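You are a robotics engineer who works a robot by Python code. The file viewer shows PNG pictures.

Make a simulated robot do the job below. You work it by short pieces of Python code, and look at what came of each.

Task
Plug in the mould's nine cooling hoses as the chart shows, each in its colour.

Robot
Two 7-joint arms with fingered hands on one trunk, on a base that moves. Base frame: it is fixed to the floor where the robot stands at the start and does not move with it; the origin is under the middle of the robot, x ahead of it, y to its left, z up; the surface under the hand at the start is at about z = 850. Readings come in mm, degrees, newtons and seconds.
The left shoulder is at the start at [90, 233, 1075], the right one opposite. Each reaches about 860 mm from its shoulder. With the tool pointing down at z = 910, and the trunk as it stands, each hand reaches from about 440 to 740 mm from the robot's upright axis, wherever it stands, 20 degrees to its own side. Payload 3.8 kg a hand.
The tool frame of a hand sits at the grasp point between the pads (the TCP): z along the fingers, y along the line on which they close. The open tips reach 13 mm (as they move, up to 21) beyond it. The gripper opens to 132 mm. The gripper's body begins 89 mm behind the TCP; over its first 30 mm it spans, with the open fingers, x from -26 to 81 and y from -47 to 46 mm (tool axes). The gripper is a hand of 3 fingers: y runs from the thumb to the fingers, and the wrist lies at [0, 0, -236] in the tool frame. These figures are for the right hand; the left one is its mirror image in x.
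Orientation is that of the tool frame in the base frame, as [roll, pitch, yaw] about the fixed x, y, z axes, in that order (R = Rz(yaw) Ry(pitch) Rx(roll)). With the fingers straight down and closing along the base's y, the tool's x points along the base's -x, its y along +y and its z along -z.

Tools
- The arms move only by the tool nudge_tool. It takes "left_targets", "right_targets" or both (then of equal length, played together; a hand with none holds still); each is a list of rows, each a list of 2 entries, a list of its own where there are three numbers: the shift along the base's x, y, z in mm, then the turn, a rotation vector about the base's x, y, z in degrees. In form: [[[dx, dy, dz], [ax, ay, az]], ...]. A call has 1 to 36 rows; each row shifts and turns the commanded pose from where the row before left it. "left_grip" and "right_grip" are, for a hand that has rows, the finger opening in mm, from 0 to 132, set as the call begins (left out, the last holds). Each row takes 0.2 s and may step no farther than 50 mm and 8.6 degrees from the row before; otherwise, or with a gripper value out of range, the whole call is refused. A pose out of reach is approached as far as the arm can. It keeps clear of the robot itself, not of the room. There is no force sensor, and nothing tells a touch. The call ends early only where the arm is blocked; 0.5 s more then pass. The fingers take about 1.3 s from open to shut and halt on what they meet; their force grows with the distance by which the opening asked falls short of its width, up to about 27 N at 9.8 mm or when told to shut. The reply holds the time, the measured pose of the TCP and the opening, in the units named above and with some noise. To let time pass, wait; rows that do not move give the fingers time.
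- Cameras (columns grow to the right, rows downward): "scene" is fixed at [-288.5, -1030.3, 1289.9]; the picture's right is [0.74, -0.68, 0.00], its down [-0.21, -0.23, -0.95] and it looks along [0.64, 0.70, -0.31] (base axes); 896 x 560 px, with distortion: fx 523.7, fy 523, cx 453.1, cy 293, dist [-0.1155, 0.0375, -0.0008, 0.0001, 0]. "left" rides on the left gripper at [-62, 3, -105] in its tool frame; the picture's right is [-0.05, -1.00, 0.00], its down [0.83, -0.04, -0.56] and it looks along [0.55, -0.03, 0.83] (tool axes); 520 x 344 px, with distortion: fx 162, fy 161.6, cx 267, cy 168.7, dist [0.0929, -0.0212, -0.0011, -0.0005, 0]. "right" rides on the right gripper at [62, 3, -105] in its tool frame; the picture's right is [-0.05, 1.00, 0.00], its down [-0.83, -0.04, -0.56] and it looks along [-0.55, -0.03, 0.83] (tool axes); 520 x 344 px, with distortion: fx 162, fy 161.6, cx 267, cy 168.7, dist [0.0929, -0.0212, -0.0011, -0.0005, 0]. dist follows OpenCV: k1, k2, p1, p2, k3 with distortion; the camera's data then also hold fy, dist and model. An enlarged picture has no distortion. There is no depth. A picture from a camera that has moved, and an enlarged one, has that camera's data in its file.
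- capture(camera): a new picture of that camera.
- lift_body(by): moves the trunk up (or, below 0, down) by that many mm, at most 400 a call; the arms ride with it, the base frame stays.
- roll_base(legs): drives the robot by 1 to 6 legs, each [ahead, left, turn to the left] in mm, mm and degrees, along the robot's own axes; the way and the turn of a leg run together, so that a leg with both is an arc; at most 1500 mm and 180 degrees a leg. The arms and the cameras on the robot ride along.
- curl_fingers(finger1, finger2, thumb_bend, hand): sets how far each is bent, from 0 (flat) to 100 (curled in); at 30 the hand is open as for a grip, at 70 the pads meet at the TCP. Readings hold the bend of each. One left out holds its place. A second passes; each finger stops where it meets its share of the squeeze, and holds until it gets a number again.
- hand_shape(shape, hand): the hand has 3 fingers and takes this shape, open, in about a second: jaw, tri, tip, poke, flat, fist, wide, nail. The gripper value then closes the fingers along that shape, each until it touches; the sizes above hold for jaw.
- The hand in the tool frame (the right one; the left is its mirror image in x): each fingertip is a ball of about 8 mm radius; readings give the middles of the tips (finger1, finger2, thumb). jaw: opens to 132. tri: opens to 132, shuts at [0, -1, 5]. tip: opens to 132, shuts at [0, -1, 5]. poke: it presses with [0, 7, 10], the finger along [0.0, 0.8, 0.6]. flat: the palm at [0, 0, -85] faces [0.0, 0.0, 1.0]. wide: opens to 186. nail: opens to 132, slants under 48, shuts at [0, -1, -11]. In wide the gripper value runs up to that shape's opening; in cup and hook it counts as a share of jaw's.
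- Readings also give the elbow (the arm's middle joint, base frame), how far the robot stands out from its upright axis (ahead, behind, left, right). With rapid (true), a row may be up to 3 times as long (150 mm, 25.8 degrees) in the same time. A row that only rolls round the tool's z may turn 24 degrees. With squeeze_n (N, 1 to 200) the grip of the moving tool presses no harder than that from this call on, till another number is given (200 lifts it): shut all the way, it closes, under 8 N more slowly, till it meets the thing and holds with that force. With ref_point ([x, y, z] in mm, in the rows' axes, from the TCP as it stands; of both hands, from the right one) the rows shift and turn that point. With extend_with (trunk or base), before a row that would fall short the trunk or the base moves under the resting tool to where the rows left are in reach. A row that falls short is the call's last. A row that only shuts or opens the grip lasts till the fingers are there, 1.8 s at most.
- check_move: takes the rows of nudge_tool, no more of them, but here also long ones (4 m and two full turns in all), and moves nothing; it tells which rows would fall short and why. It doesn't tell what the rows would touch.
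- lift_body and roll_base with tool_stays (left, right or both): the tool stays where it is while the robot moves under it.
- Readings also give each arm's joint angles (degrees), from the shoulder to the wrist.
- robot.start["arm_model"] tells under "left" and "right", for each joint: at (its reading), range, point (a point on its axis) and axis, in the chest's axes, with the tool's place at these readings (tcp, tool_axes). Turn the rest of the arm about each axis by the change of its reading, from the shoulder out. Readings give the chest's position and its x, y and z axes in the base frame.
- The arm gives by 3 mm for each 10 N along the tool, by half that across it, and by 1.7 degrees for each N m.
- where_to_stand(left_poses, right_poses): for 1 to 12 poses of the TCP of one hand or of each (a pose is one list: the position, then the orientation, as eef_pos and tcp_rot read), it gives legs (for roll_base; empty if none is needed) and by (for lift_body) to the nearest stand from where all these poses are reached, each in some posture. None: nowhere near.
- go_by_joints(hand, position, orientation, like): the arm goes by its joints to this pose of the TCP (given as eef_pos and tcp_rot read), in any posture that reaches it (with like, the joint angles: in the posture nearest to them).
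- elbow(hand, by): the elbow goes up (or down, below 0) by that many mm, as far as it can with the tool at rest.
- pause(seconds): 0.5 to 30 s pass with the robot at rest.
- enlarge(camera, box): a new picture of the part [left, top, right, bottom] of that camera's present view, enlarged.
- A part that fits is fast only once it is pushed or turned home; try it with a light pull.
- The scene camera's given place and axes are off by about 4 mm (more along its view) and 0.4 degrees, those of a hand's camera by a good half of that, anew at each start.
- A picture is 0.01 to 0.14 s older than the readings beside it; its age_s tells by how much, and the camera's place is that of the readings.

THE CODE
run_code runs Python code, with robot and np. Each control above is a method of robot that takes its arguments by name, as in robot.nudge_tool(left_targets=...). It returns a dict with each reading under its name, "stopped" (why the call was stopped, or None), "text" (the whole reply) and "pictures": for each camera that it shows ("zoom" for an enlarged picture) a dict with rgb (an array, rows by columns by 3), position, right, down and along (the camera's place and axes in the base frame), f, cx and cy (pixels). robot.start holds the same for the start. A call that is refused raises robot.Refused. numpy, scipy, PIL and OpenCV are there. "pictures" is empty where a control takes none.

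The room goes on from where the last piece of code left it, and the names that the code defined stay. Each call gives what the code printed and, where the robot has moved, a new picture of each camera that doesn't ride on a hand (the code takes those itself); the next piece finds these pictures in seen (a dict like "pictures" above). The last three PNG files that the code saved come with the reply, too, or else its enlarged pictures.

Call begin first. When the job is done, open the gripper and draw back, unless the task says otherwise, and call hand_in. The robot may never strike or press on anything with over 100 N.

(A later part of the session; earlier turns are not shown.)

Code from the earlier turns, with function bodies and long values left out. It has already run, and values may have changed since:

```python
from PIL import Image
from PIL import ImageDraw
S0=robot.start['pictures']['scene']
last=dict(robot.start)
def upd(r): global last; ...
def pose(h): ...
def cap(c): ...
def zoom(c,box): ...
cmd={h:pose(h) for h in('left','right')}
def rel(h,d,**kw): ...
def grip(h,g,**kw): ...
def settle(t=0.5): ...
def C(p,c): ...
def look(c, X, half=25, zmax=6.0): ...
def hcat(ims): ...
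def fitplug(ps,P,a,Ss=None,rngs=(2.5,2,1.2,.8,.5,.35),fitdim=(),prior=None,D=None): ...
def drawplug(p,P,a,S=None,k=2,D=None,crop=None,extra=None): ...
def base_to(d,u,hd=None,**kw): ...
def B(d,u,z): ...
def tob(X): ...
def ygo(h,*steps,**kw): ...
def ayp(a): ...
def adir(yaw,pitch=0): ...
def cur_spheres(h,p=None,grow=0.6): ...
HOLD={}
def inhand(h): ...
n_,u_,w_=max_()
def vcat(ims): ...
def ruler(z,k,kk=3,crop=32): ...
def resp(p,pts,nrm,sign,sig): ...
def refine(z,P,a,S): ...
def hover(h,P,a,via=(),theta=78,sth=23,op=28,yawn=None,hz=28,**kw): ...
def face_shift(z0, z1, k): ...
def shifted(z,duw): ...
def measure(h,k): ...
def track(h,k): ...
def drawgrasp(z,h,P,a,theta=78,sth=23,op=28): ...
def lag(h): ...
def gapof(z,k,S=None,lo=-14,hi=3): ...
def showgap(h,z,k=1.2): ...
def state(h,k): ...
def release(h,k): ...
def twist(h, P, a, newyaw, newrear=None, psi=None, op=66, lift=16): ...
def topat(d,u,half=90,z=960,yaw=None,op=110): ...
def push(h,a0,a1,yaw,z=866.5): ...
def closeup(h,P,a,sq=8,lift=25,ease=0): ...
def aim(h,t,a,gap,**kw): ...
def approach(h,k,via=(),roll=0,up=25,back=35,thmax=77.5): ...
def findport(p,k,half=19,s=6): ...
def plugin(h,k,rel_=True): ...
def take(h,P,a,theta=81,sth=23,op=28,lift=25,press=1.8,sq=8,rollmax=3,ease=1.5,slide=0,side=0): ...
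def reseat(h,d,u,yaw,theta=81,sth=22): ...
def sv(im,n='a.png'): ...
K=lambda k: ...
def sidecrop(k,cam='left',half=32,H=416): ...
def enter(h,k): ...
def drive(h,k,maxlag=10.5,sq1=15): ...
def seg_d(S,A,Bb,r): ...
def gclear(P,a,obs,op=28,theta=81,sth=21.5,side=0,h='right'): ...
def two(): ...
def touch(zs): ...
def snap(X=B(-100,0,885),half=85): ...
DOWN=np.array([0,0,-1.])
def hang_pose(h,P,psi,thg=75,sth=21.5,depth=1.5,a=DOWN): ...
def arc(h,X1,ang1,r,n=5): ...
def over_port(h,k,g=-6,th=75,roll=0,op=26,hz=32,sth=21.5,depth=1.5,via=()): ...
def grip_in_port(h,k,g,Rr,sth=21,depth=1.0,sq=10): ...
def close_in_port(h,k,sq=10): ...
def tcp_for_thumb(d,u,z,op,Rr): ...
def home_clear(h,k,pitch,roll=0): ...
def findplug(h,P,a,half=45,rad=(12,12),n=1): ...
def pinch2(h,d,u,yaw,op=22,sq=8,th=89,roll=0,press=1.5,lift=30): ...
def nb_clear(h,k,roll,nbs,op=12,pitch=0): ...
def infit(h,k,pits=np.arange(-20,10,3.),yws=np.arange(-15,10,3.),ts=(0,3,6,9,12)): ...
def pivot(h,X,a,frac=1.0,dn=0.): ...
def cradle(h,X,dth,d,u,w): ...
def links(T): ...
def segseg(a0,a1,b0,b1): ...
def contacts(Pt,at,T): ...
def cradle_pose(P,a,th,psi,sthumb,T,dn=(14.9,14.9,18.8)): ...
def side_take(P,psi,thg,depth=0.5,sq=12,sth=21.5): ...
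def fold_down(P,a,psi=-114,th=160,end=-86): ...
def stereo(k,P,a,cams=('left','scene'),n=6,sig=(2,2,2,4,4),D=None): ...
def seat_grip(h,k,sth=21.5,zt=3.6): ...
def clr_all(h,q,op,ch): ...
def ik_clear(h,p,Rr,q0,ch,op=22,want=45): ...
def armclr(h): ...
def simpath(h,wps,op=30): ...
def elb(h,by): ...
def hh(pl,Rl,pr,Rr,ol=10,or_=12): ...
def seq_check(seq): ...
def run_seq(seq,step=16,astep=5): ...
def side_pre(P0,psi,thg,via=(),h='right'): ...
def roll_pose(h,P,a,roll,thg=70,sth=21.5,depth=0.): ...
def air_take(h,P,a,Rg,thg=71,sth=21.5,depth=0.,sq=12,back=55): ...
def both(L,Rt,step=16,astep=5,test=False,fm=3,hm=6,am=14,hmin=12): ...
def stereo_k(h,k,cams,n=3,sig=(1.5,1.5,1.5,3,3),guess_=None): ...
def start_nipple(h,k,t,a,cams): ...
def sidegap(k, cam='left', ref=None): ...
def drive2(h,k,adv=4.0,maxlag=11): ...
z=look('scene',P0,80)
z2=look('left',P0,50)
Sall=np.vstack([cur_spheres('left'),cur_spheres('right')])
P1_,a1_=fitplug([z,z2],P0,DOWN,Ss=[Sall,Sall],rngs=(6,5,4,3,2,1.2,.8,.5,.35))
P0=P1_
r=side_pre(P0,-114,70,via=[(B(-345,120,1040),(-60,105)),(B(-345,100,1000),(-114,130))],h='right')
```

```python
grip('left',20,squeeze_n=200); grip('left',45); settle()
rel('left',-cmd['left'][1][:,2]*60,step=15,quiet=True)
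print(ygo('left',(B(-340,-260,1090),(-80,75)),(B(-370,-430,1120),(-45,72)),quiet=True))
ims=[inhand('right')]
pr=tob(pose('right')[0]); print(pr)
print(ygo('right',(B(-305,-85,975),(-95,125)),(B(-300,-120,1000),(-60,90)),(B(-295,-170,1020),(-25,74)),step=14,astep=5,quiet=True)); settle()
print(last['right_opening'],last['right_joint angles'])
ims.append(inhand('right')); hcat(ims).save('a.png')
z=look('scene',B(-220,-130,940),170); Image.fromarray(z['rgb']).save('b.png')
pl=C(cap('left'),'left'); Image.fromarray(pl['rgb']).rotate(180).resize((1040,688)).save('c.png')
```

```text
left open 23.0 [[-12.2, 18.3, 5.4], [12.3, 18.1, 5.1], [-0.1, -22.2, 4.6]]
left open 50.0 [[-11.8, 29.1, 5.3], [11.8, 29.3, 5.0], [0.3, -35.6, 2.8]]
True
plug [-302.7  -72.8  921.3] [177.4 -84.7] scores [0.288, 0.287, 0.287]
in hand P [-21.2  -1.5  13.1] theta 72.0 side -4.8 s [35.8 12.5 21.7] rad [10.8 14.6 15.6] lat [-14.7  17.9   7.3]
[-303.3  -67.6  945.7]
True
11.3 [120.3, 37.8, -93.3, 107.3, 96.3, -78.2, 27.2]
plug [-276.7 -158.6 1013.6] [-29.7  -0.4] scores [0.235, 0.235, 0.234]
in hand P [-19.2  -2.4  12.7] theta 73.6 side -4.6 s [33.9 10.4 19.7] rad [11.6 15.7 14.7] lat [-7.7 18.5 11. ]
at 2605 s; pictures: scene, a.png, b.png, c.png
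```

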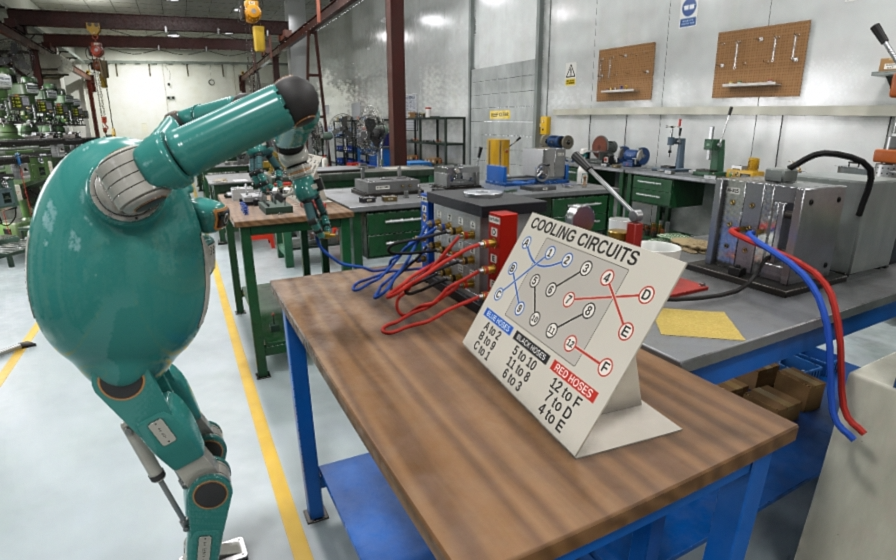

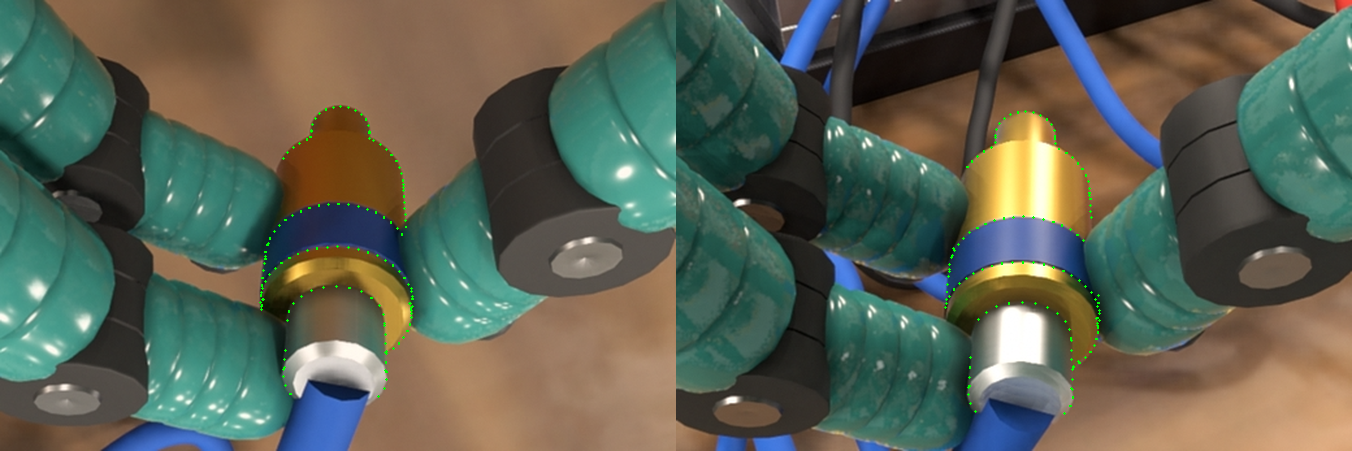

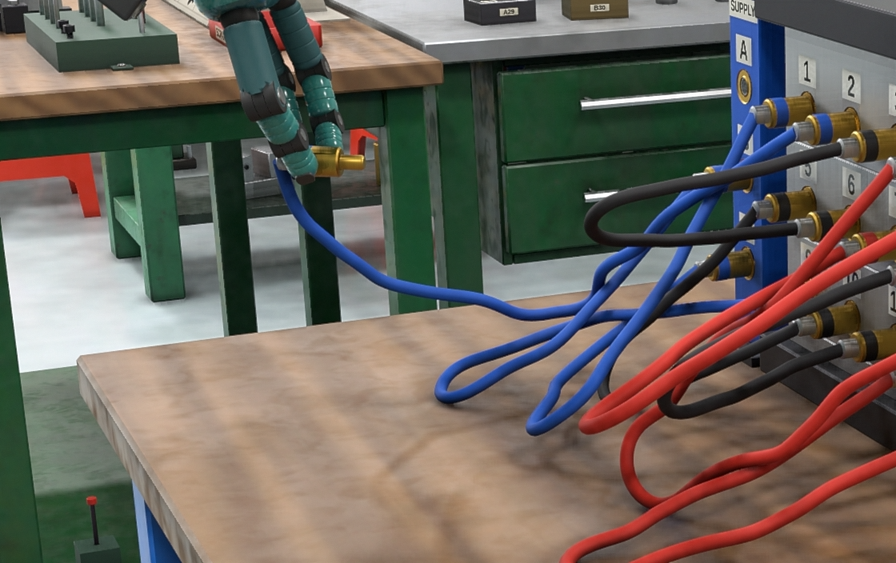

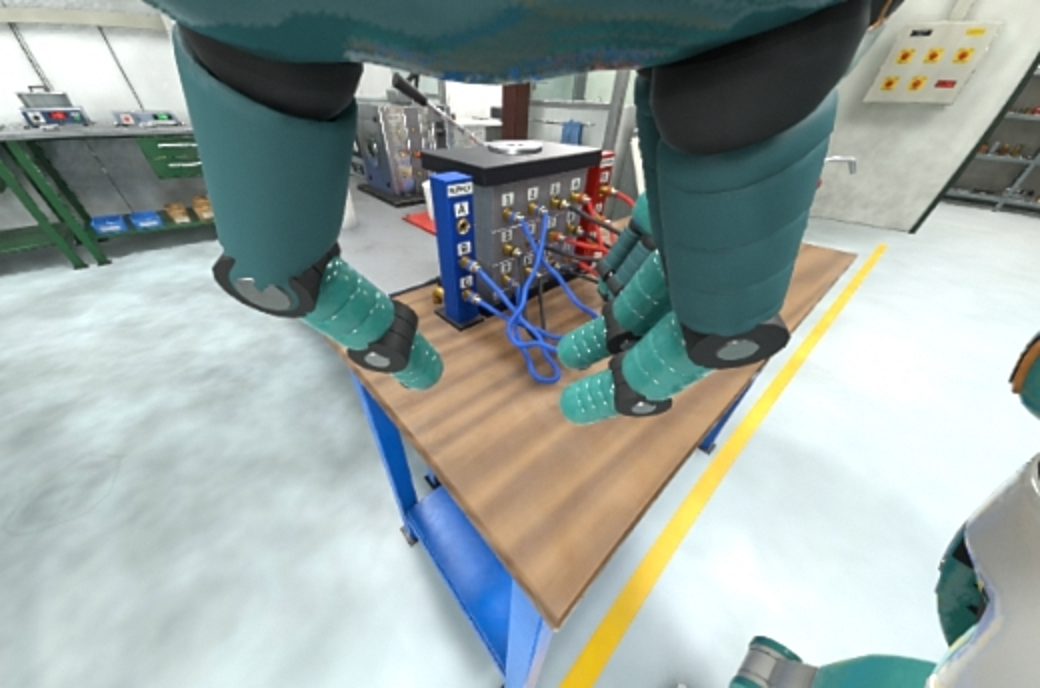

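```python
print(ygo('right',(B(-290,-195,1040),(-5,72)),step=14,astep=5,quiet=True))
base_to(-652,-222)
print(tob(pose('right')[0]),tob(pose('left')[0]),last['right_opening'])
print(nb_clear('right','A',0,['1','B'],27))
im=approach('right','A',via=[],thmax=72,up=8)
if im is not None: im.save('a.png')
z=look('scene',B(-150,-130,960),150); Image.fromarray(z['rgb']).save('b.png')
z=look('left',B(-100,-160,960),170); Image.fromarray(z['rgb']).rotate(180).resize((1040,694),Image.BICUBIC).save('c.png')
```

```text
True
base [-652.4 -221.2] -14.9 [447.0, 280.0, 603.0, 332.0]
[-226.9 -231.8 1040.6] [-304.3 -466.9 1122.3] 11.2
{'1': array([44.5, 49.5]), 'B': array([45.7, 50. ])}
q [112.2, 37.5, -89.9, 76.2, 94.6, -73.3, -31.9] 11.2 pitch 1.6
tip [-26.8   1.1  -0.6] ang [-0.9 -0.6] port off [0.2 1.2] score 0.281 theta 71.6 s [34.6 11.4 20.3]
tip [-19.6  -1.3  -0.2] ang [0.2 2.2] port off [ 0.3 -0.1] score 0.312 theta 72.1 s [35.6 12.3 21.3]
at 2613 s; pictures: scene, a.png, b.png, c.png
```

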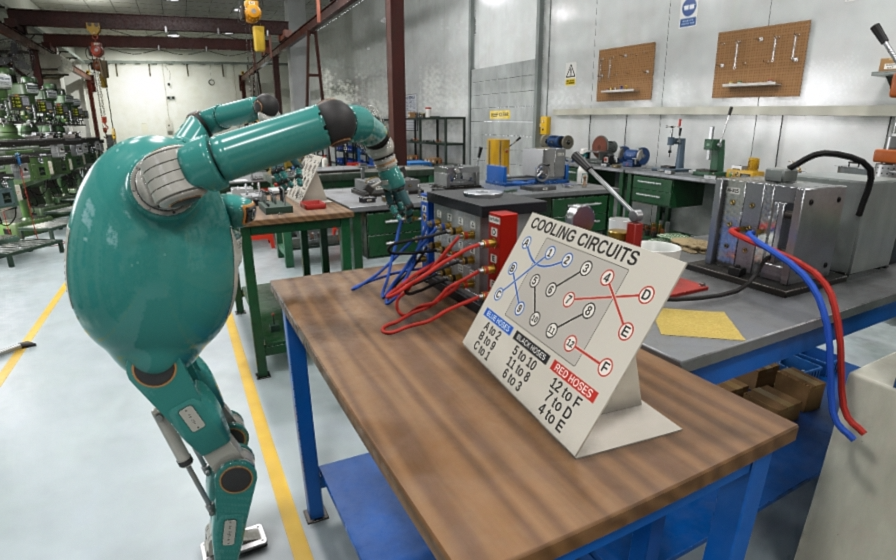

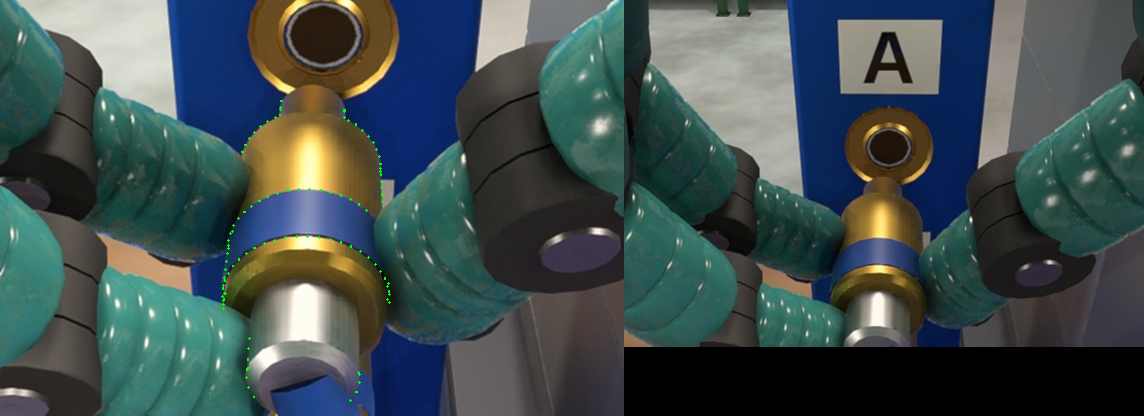

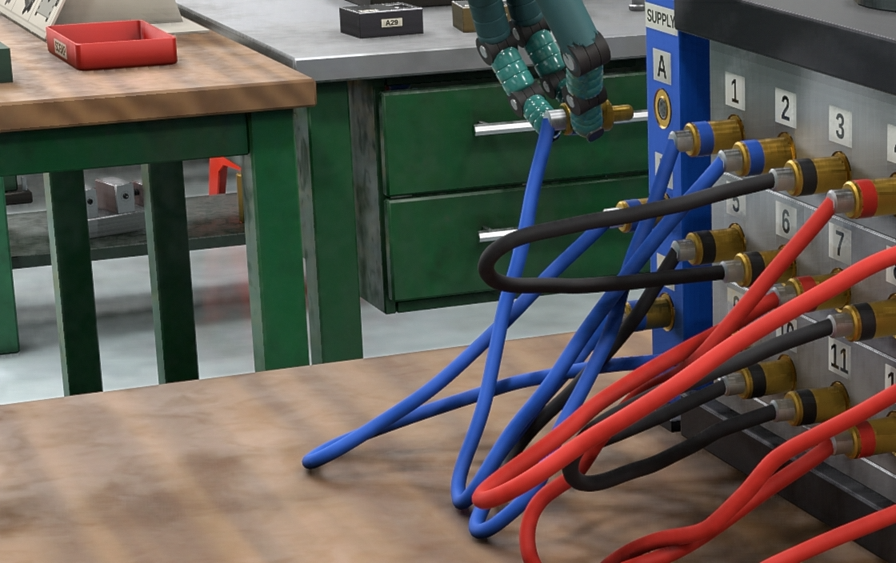

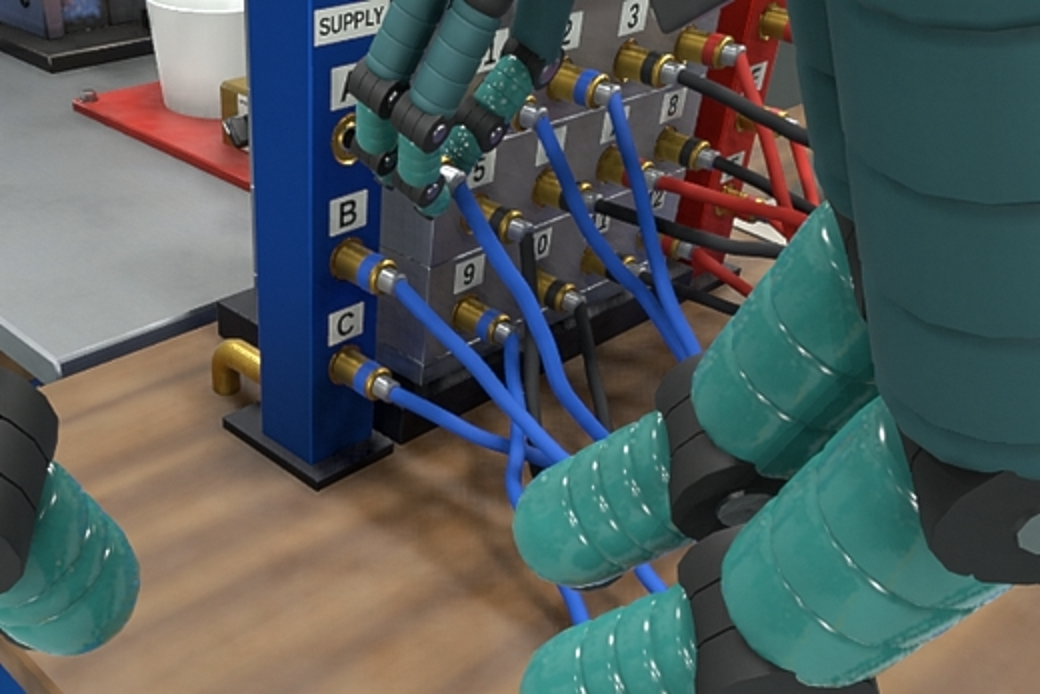

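```python
im=plugin('right','A'); im.save('a.png')
hcat([sidecrop('A','scene',half=40),sidecrop('A','left',half=40)]).save('b.png')
```

```text
track tip [-2.3  0.9  0.9] ang [0.2 2.2] match 0.97
track tip [ 5.6 -0.2 -0.1] ang [0.1 1.9] match 0.97
  gap -9.0 tilt [0.5 2.6] 0.235 lag [ 0.7 -0.2  2.7] open 11.2
track tip [ 8.9 -0.4 -0.2] ang [0.2 1.9] match 0.95
  gap -5.1 tilt [-2.   4.1] 0.252 lag [3.8 0.7 0.9] open 11.3
right open 11.5 [[12.7, 11.8, 4.9], [-11.9, 13.3, 5.3], [-0.1, -15.2, 4.1]]
track tip [11.7 -0.6 -0.8] ang [0.3 1.7] match 0.93
  gap -2.8 tilt [-0.9  1.8] 0.224 lag [4.9 1.8 2.6] open 11.4
right open 12.2 [[12.7, 11.8, 4.9], [-11.9, 13.3, 5.3], [0.4, -13.7, 3.7]]
track tip [10.8 -0.5  0.3] ang [0.3 1.5] match 0.93
  gap -3.8 tilt [-1.6  1.1] 0.217 lag [6.5 1.7 2.8] open 12.1
track tip [15.1 -0.3 -0.4] ang [0.3 1.6] match 0.9
  gap 0.8 tilt [-1.7  2.2] 0.225 lag [5.2 0.8 2.3] open 12.1
track tip [15.5 -0.2  0. ] ang [0.3 1.6] match 0.9
  gap 1.2 tilt [-4.1  7.8] 0.235 lag [5.8 1.5 2.3] open 12.1
track tip [15.1  0.8  0.7] ang [0.3 2.3] match 0.9
  gap 1.2 tilt [-2.9  6.6] 0.244 lag [-2.   0.9  1.6] open 11.0
pull: moved [-1.2  1.3  0.7]
right open 25.9 [[11.7, 22.7, 6.6], [-11.5, 22.2, 6.5], [0.2, -21.9, 4.2]]
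SEATED gap -1.6 [ 0.2 10. ] 0.254 match 0.93
at 2624 s; pictures: scene, a.png, b.png
```

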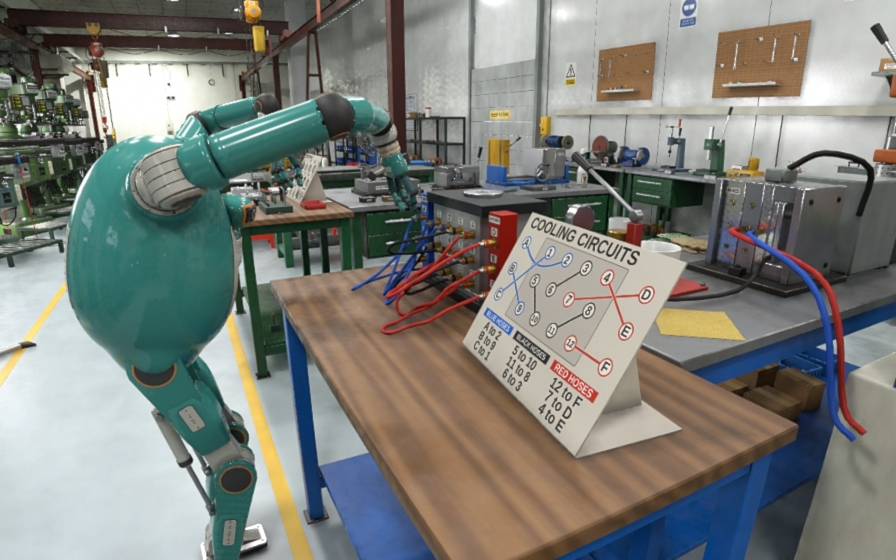

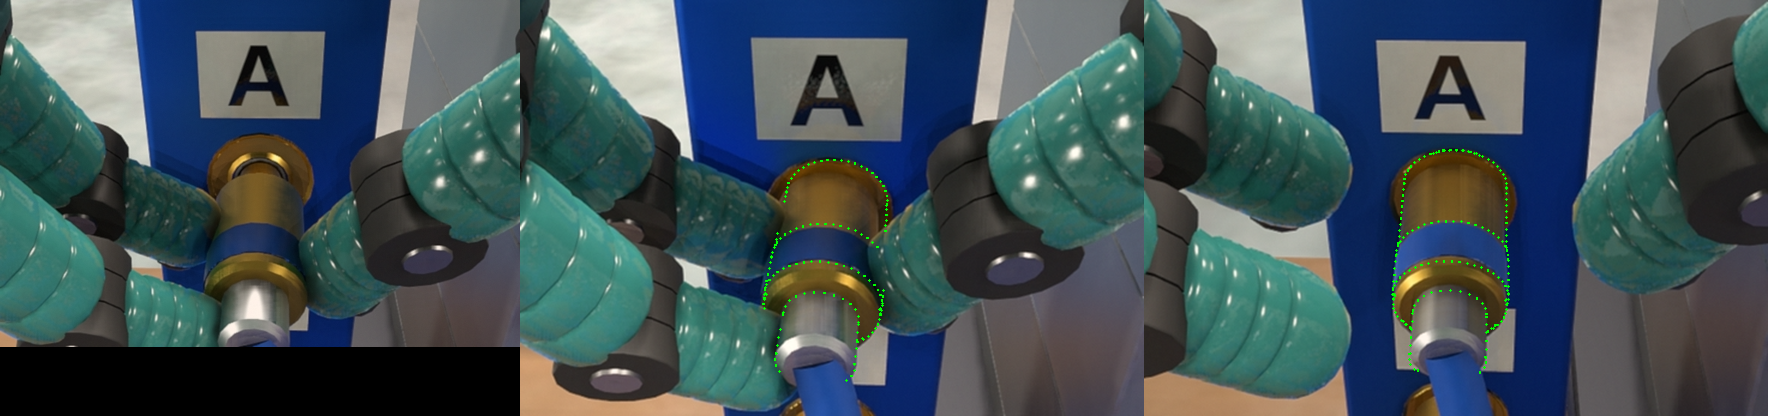

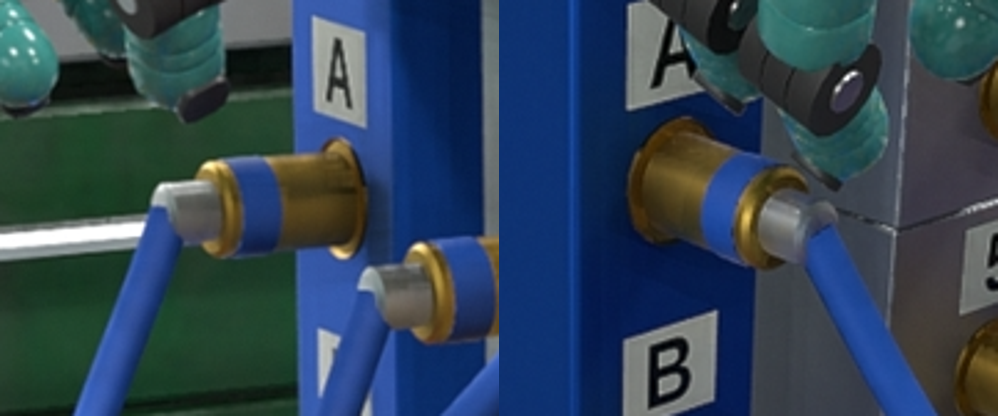

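```python
rel('right',-cmd['right'][1][:,2]*45-15*n_,step=15,quiet=True)
print(ygo('right',(B(-220,-100,1130),(0,80)),(B(-280,60,1120),(10,85)),quiet=True))
print(ygo('left',(B(-230,-340,1110),(-60,68)),(B(-150,-275,1090),(-70,62)),grip=120,quiet=True)); settle()
def lab(im,k):
    im=im.copy(); ImageDraw.Draw(im).text((6,6),k,fill=(255,255,0)); return im
rows=[hcat([lab(sidecrop(k,'left',half=32,H=330),k) for k in r]) for r in (('A','1','2'),('B','5','6'),('C','9','10'))]
vcat(rows).save('a.png')
Image.fromarray(C(cap('left'),'left')['rgb']).rotate(180).resize((1040,688)).save('b.png')
```

```text
True
True
at 2630 s; pictures: scene, a.png, b.png
```

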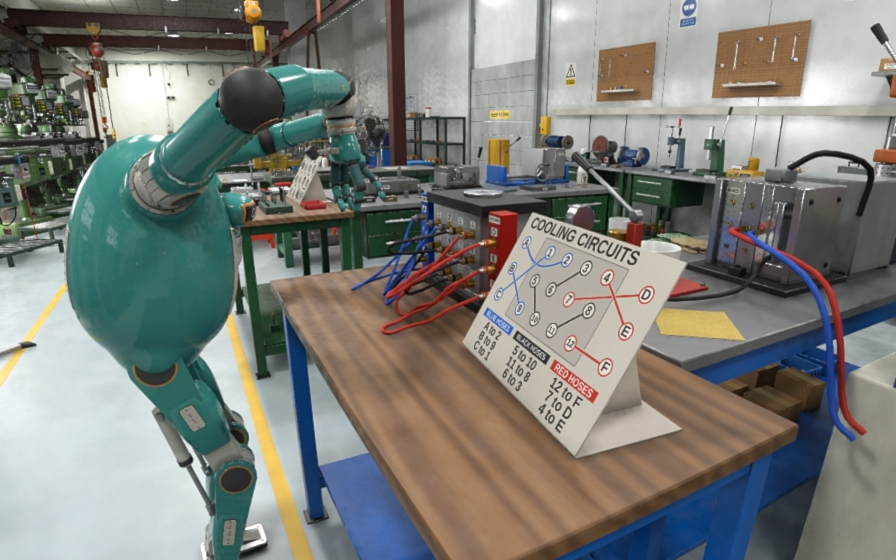

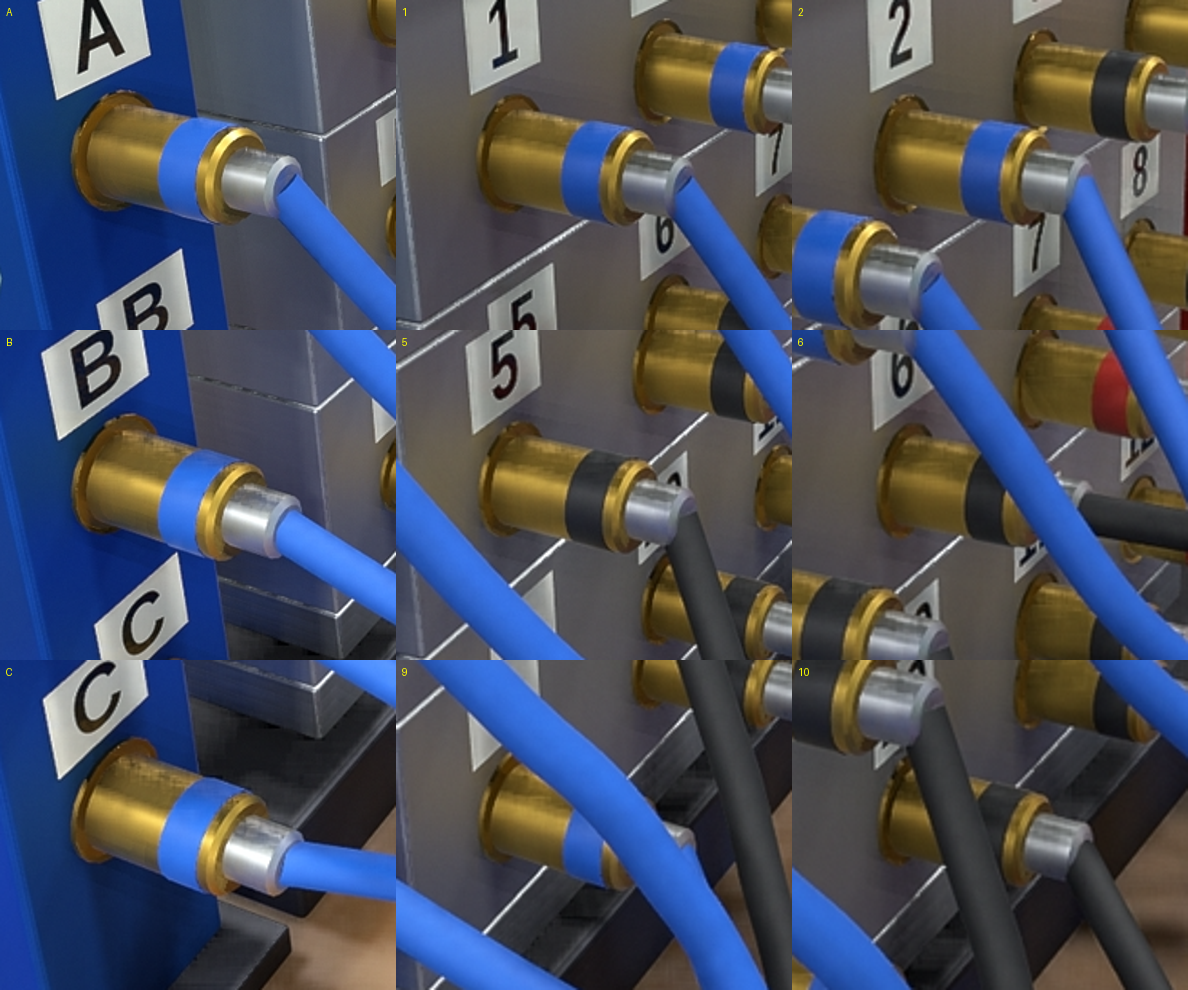

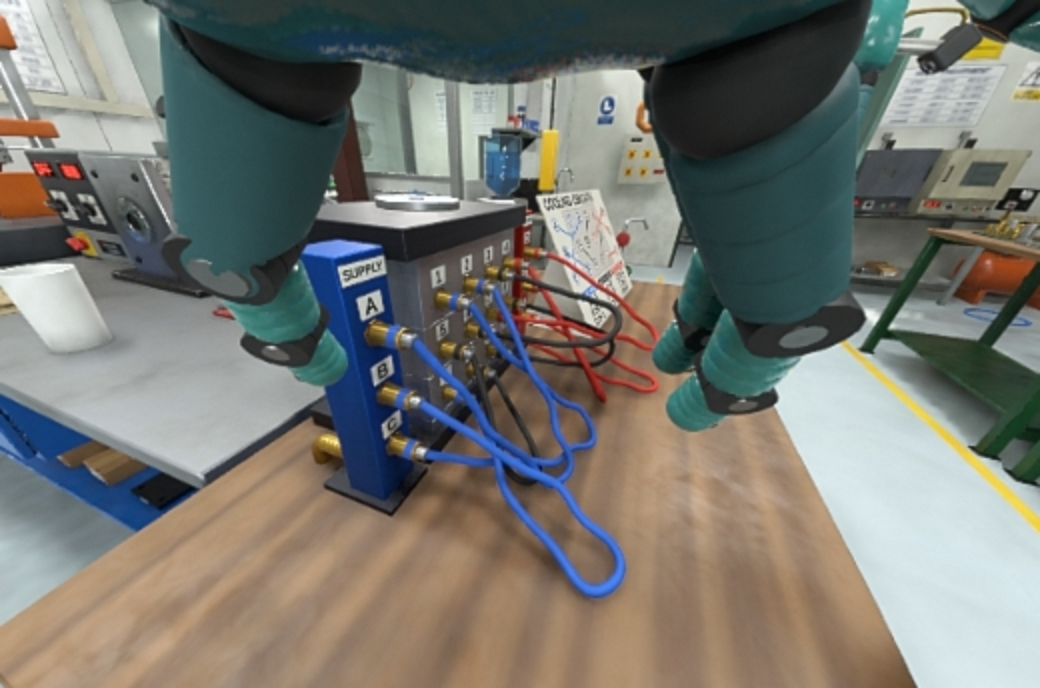

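```python
print(ygo('left',(B(-290,-330,1130),(-55,70)),quiet=True))
base_to(-670,10)
print(tob(pose('right')[0]),tob(pose('left')[0]))
print(ygo('left',(B(-220,-60,1130),(-65,65)),(B(-150,-30,1105),(-70,60)),grip=120,quiet=True)); settle()
rows=[hcat([lab(sidecrop(k,'left',half=32,H=330),k) for k in r]) for r in (('3','4','D'),('7','8','E'),('11','12','F'))]
vcat(rows).save('a.png')
rows=[hcat([lab(sidecrop(k,'scene',half=32,H=330),k) for k in r]) for r in (('3','4','D'),('7','8','E'),('11','12','F'))]
vcat(rows).save('b.png')
```

```text
True
base [-667.3   14.8] -14.9 [432.0, 280.0, 524.0, 581.0]
[-299.1  290.1 1122.1] [-308.2  -96.4 1129.2]
True
at 2636 s; pictures: scene, a.png, b.png
```

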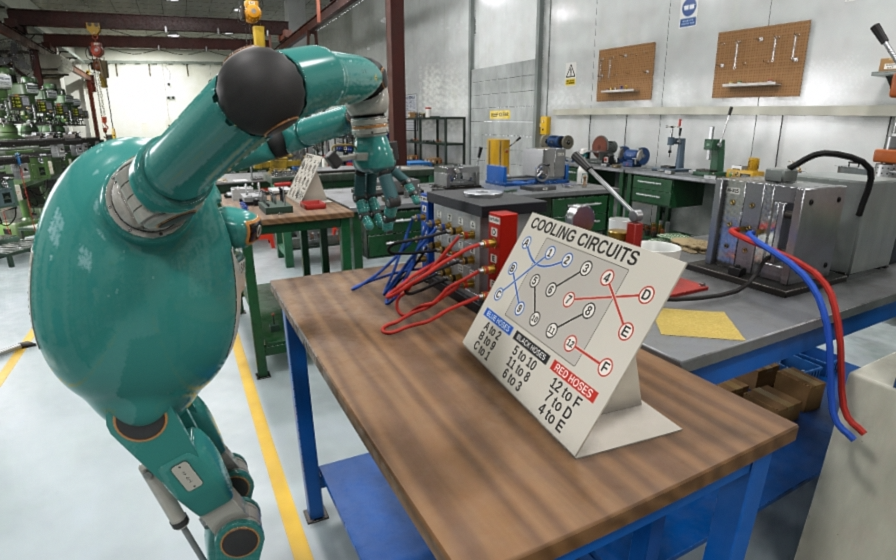

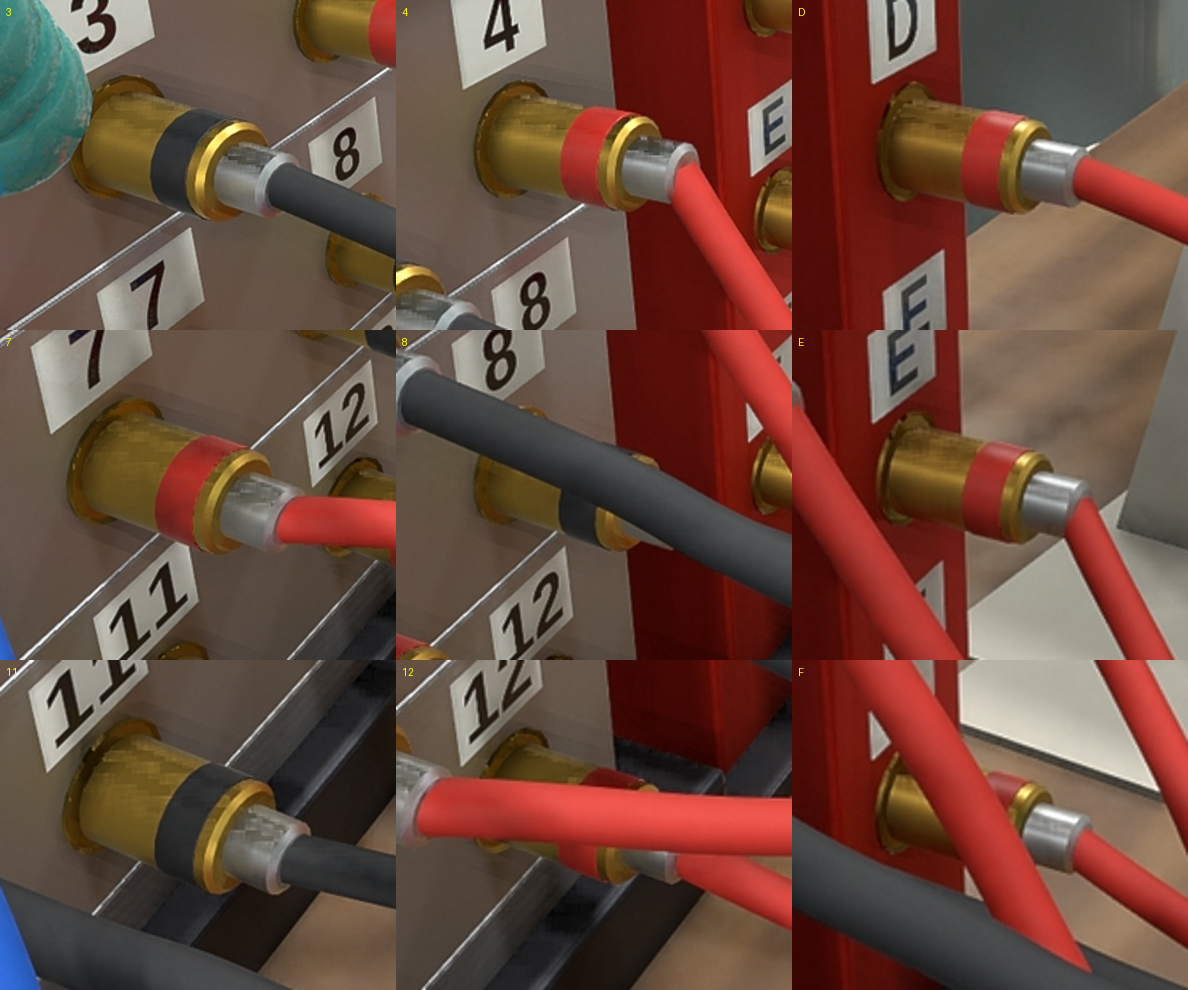

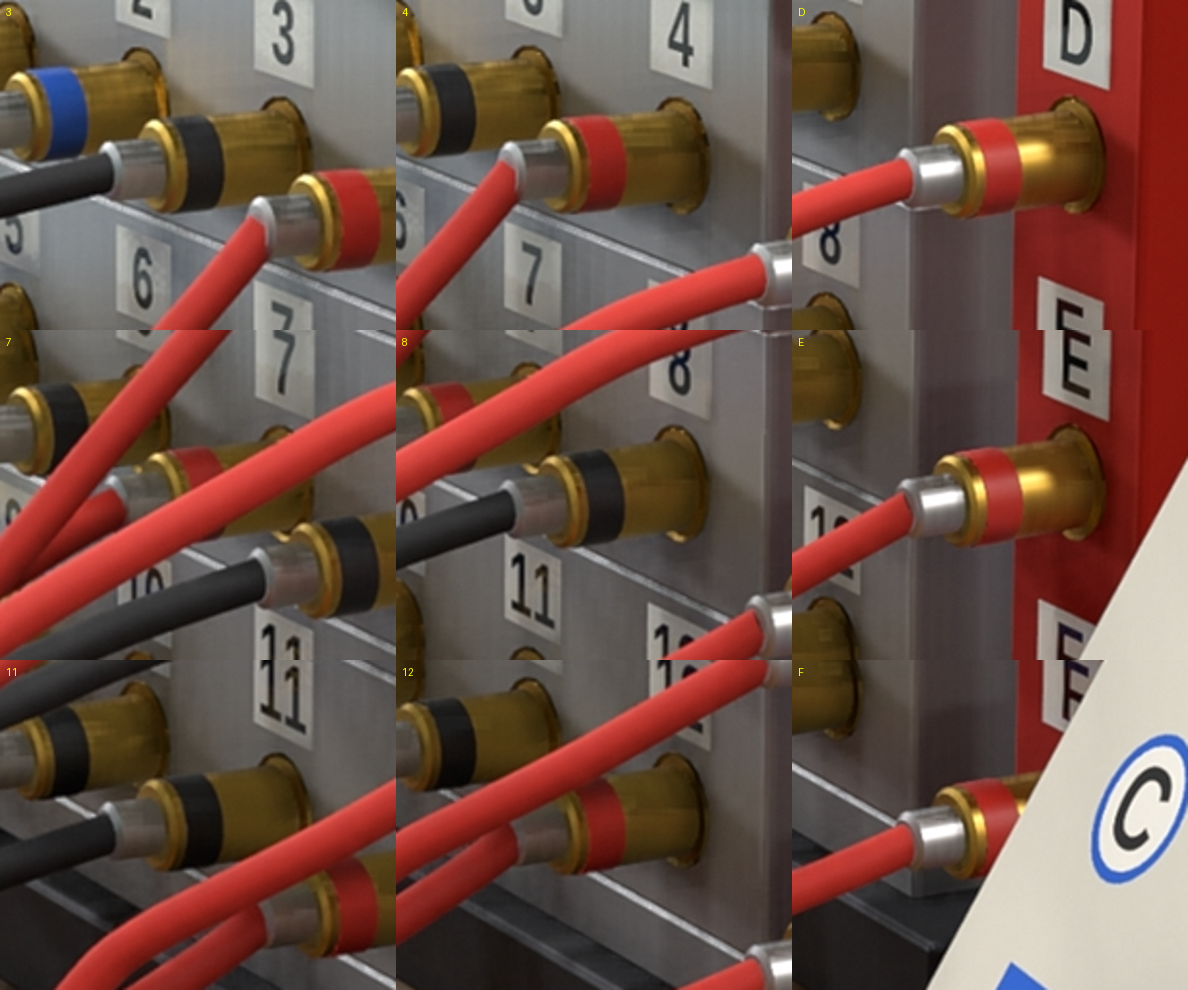

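```python
print(ygo('left',(B(-280,-120,1130),(-55,70)),(B(-330,-230,1130),(-35,75)),quiet=True))
print(ygo('right',(B(-260,120,1130),(0,80)),(B(-235,0,1130),(0,85)),grip=132,quiet=True)); settle()
zl=look('right',B(-120,-110,940),130); zr=look('right',B(-120,110,940),130)
hcat([Image.fromarray(z['rgb']).rotate(180).resize((900,600),Image.BICUBIC) for z in (zl,zr)]).save('a.png')
zc=zoom('scene',[450,195,700,470]); zc=C(zc,'scene'); Image.fromarray(zc['rgb']).save('b.png')
s1=C(cap('scene'),'scene')['rgb']; s0=robot.start['pictures']['scene']['rgb'] if 'pictures' in robot.start else S0['rgb']
dif=np.abs(s1.astype(int)-s0.astype(int)).max(2)
vcat([Image.fromarray(s0),Image.fromarray(np.clip(dif*3,0,255).astype(np.uint8)).convert('RGB')]).save('c.png')
```

```text
True
True
at 2640 s; pictures: scene, a.png, b.png, c.png
```

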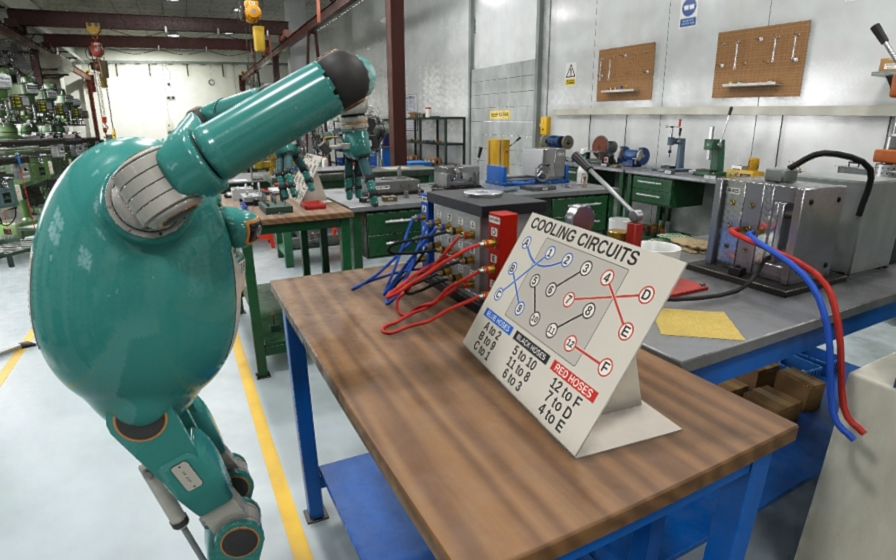

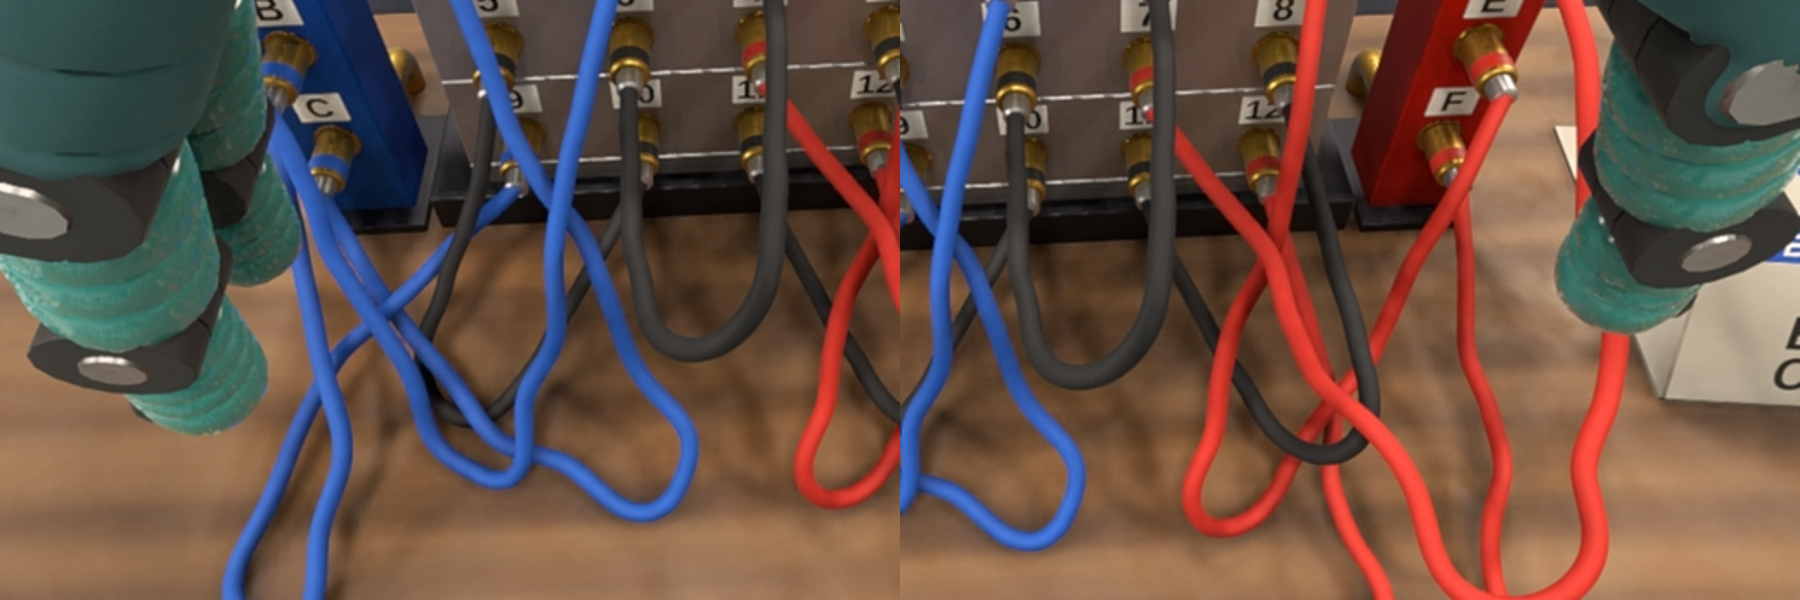

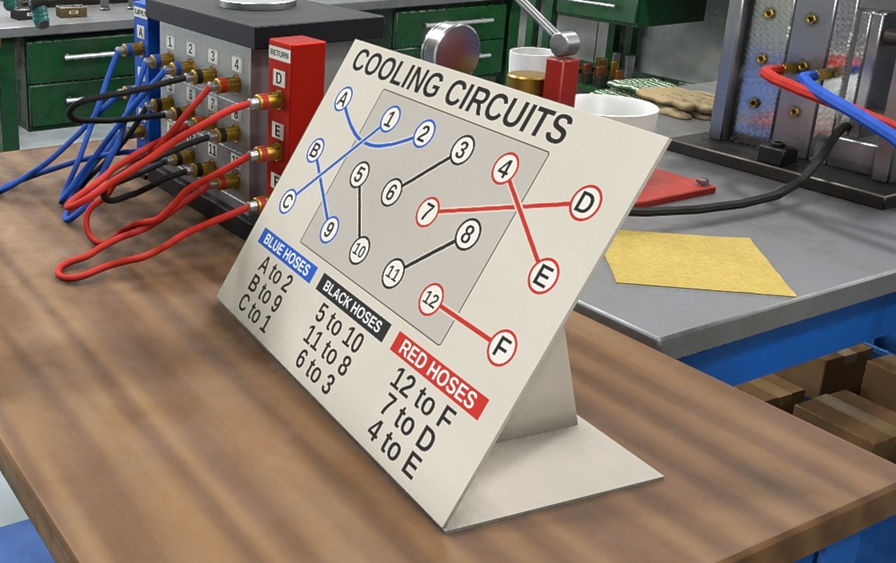

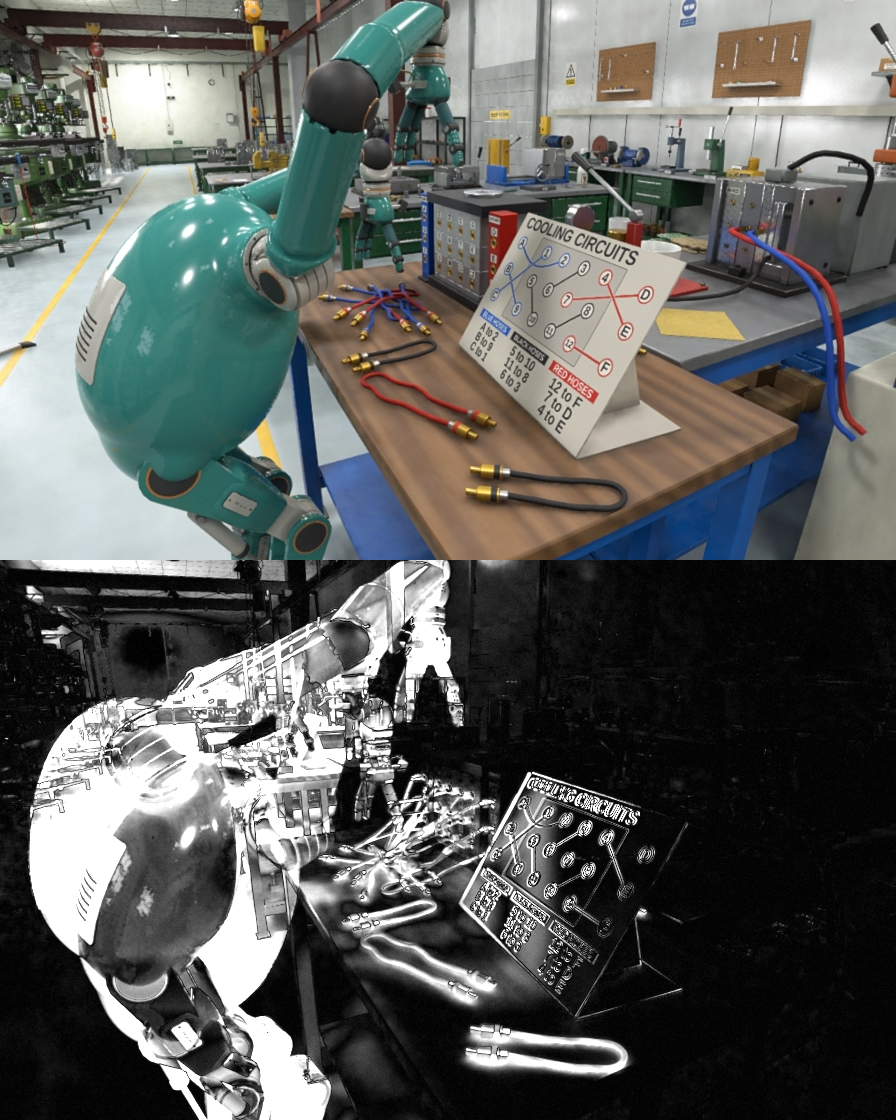

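```python
import cv2
g0=cv2.cvtColor(s0,cv2.COLOR_RGB2GRAY).astype(np.float32); g1=cv2.cvtColor(s1,cv2.COLOR_RGB2GRAY).astype(np.float32)
def sh(x,y,r=14,m=12):
    t=g0[y-r:y+r,x-r:x+r]; w=g1[y-r-m:y+r+m,x-r-m:x+r+m]
    t=cv2.resize(t,None,fx=4,fy=4,interpolation=cv2.INTER_CUBIC); w=cv2.resize(w,None,fx=4,fy=4,interpolation=cv2.INTER_CUBIC)
    R_=cv2.matchTemplate(w,t,cv2.TM_CCOEFF_NORMED); _,v,_,l=cv2.minMaxLoc(R_); return (l[0]/4-m,l[1]/4-m,round(v,2))
for nm,(x,y) in dict(chartL=(487,335),chartTopL=(540,226),chartR=(645,294),chartBotR=(572,420),mouldTop=(480,192),redTop=(503,218),bench=(790,428)).items(): print(nm,sh(x,y))
ps=C(cap('scene'),'scene'); print('dist to chart left foot',np.linalg.norm(B(-131,276,880)-ps['position']))
hcat([Image.fromarray(s[300:400,590:720]).resize((650,500),Image.BICUBIC) for s in (s0,s1)]).save('a.png')
Image.fromarray(s0[260:530,290:660]).resize((1110,810),Image.BICUBIC).save('b.png')
```

```text
chartL (3.25, -0.75, 0.88)
chartTopL (3.75, -0.25, 0.96)
chartR (0.75, 0.0, 0.99)
chartBotR (0.0, -0.75, 0.99)
mouldTop (0.0, 0.0, 1.0)
redTop (0.0, 0.0, 1.0)
bench (0.0, 0.0, 1.0)
dist to chart left foot 1069.2987184469848
at 2640 s; pictures: a.png, b.png
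```

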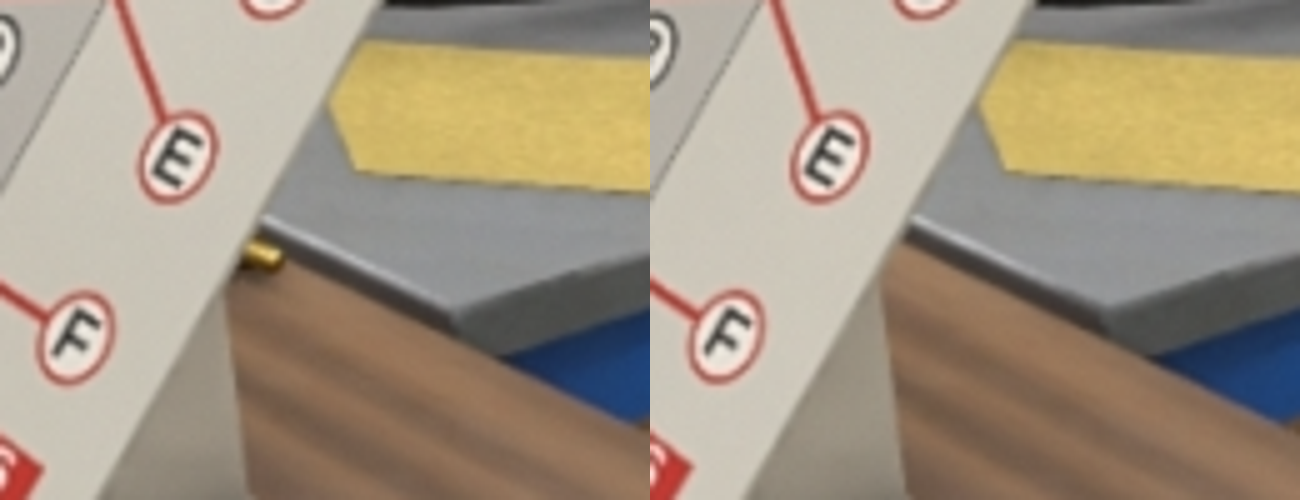

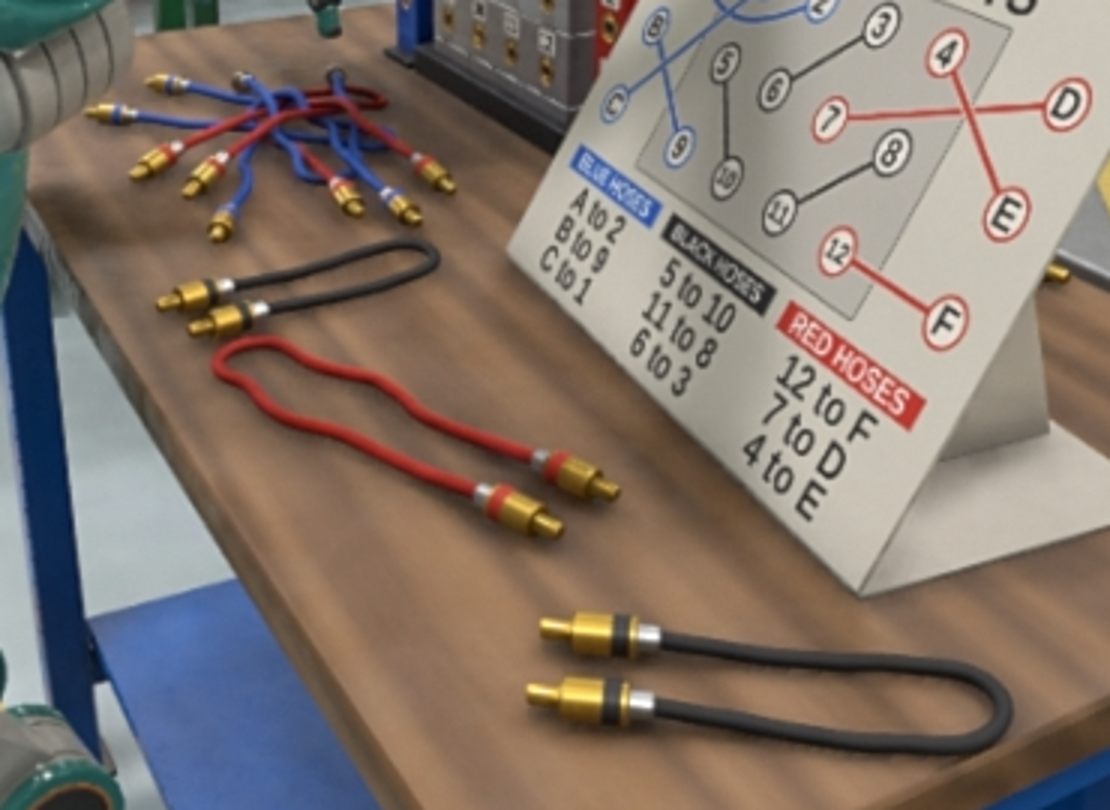

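```python
print(ygo('right',(B(-310,200,1130),(10,85)),grip=120,quiet=True))
grip('left',120,squeeze_n=200)
base_to(-830,15)
upd(robot.pause(seconds=5))
print(tob(pose('left')[0]),tob(pose('right')[0]),last['left_opening'],last['right_opening'])
z=look('scene',B(-90,0,965),150); Image.fromarray(z['rgb']).save('a.png')
rows=[hcat([lab(sidecrop(k,'scene',half=30,H=230),k) for k in r]) for r in (('A','1','2','3','4','D'),('B','5','6','7','8','E'),('C','9','10','11','12','F'))]
vcat(rows).save('b.png')
```

```text
True
left open 119.4 [[-11.6, 68.0, 5.3], [11.5, 68.1, 6.0], [-0.5, -68.7, 3.6]]
base [-828.7   13.3] -14.8 [394.0, 280.0, 594.0, 530.0]
[-490.7 -231.1 1128.1] [-470.2  200.6 1128.3] 119.4 119.5
at 2650 s; pictures: scene, a.png, b.png
```

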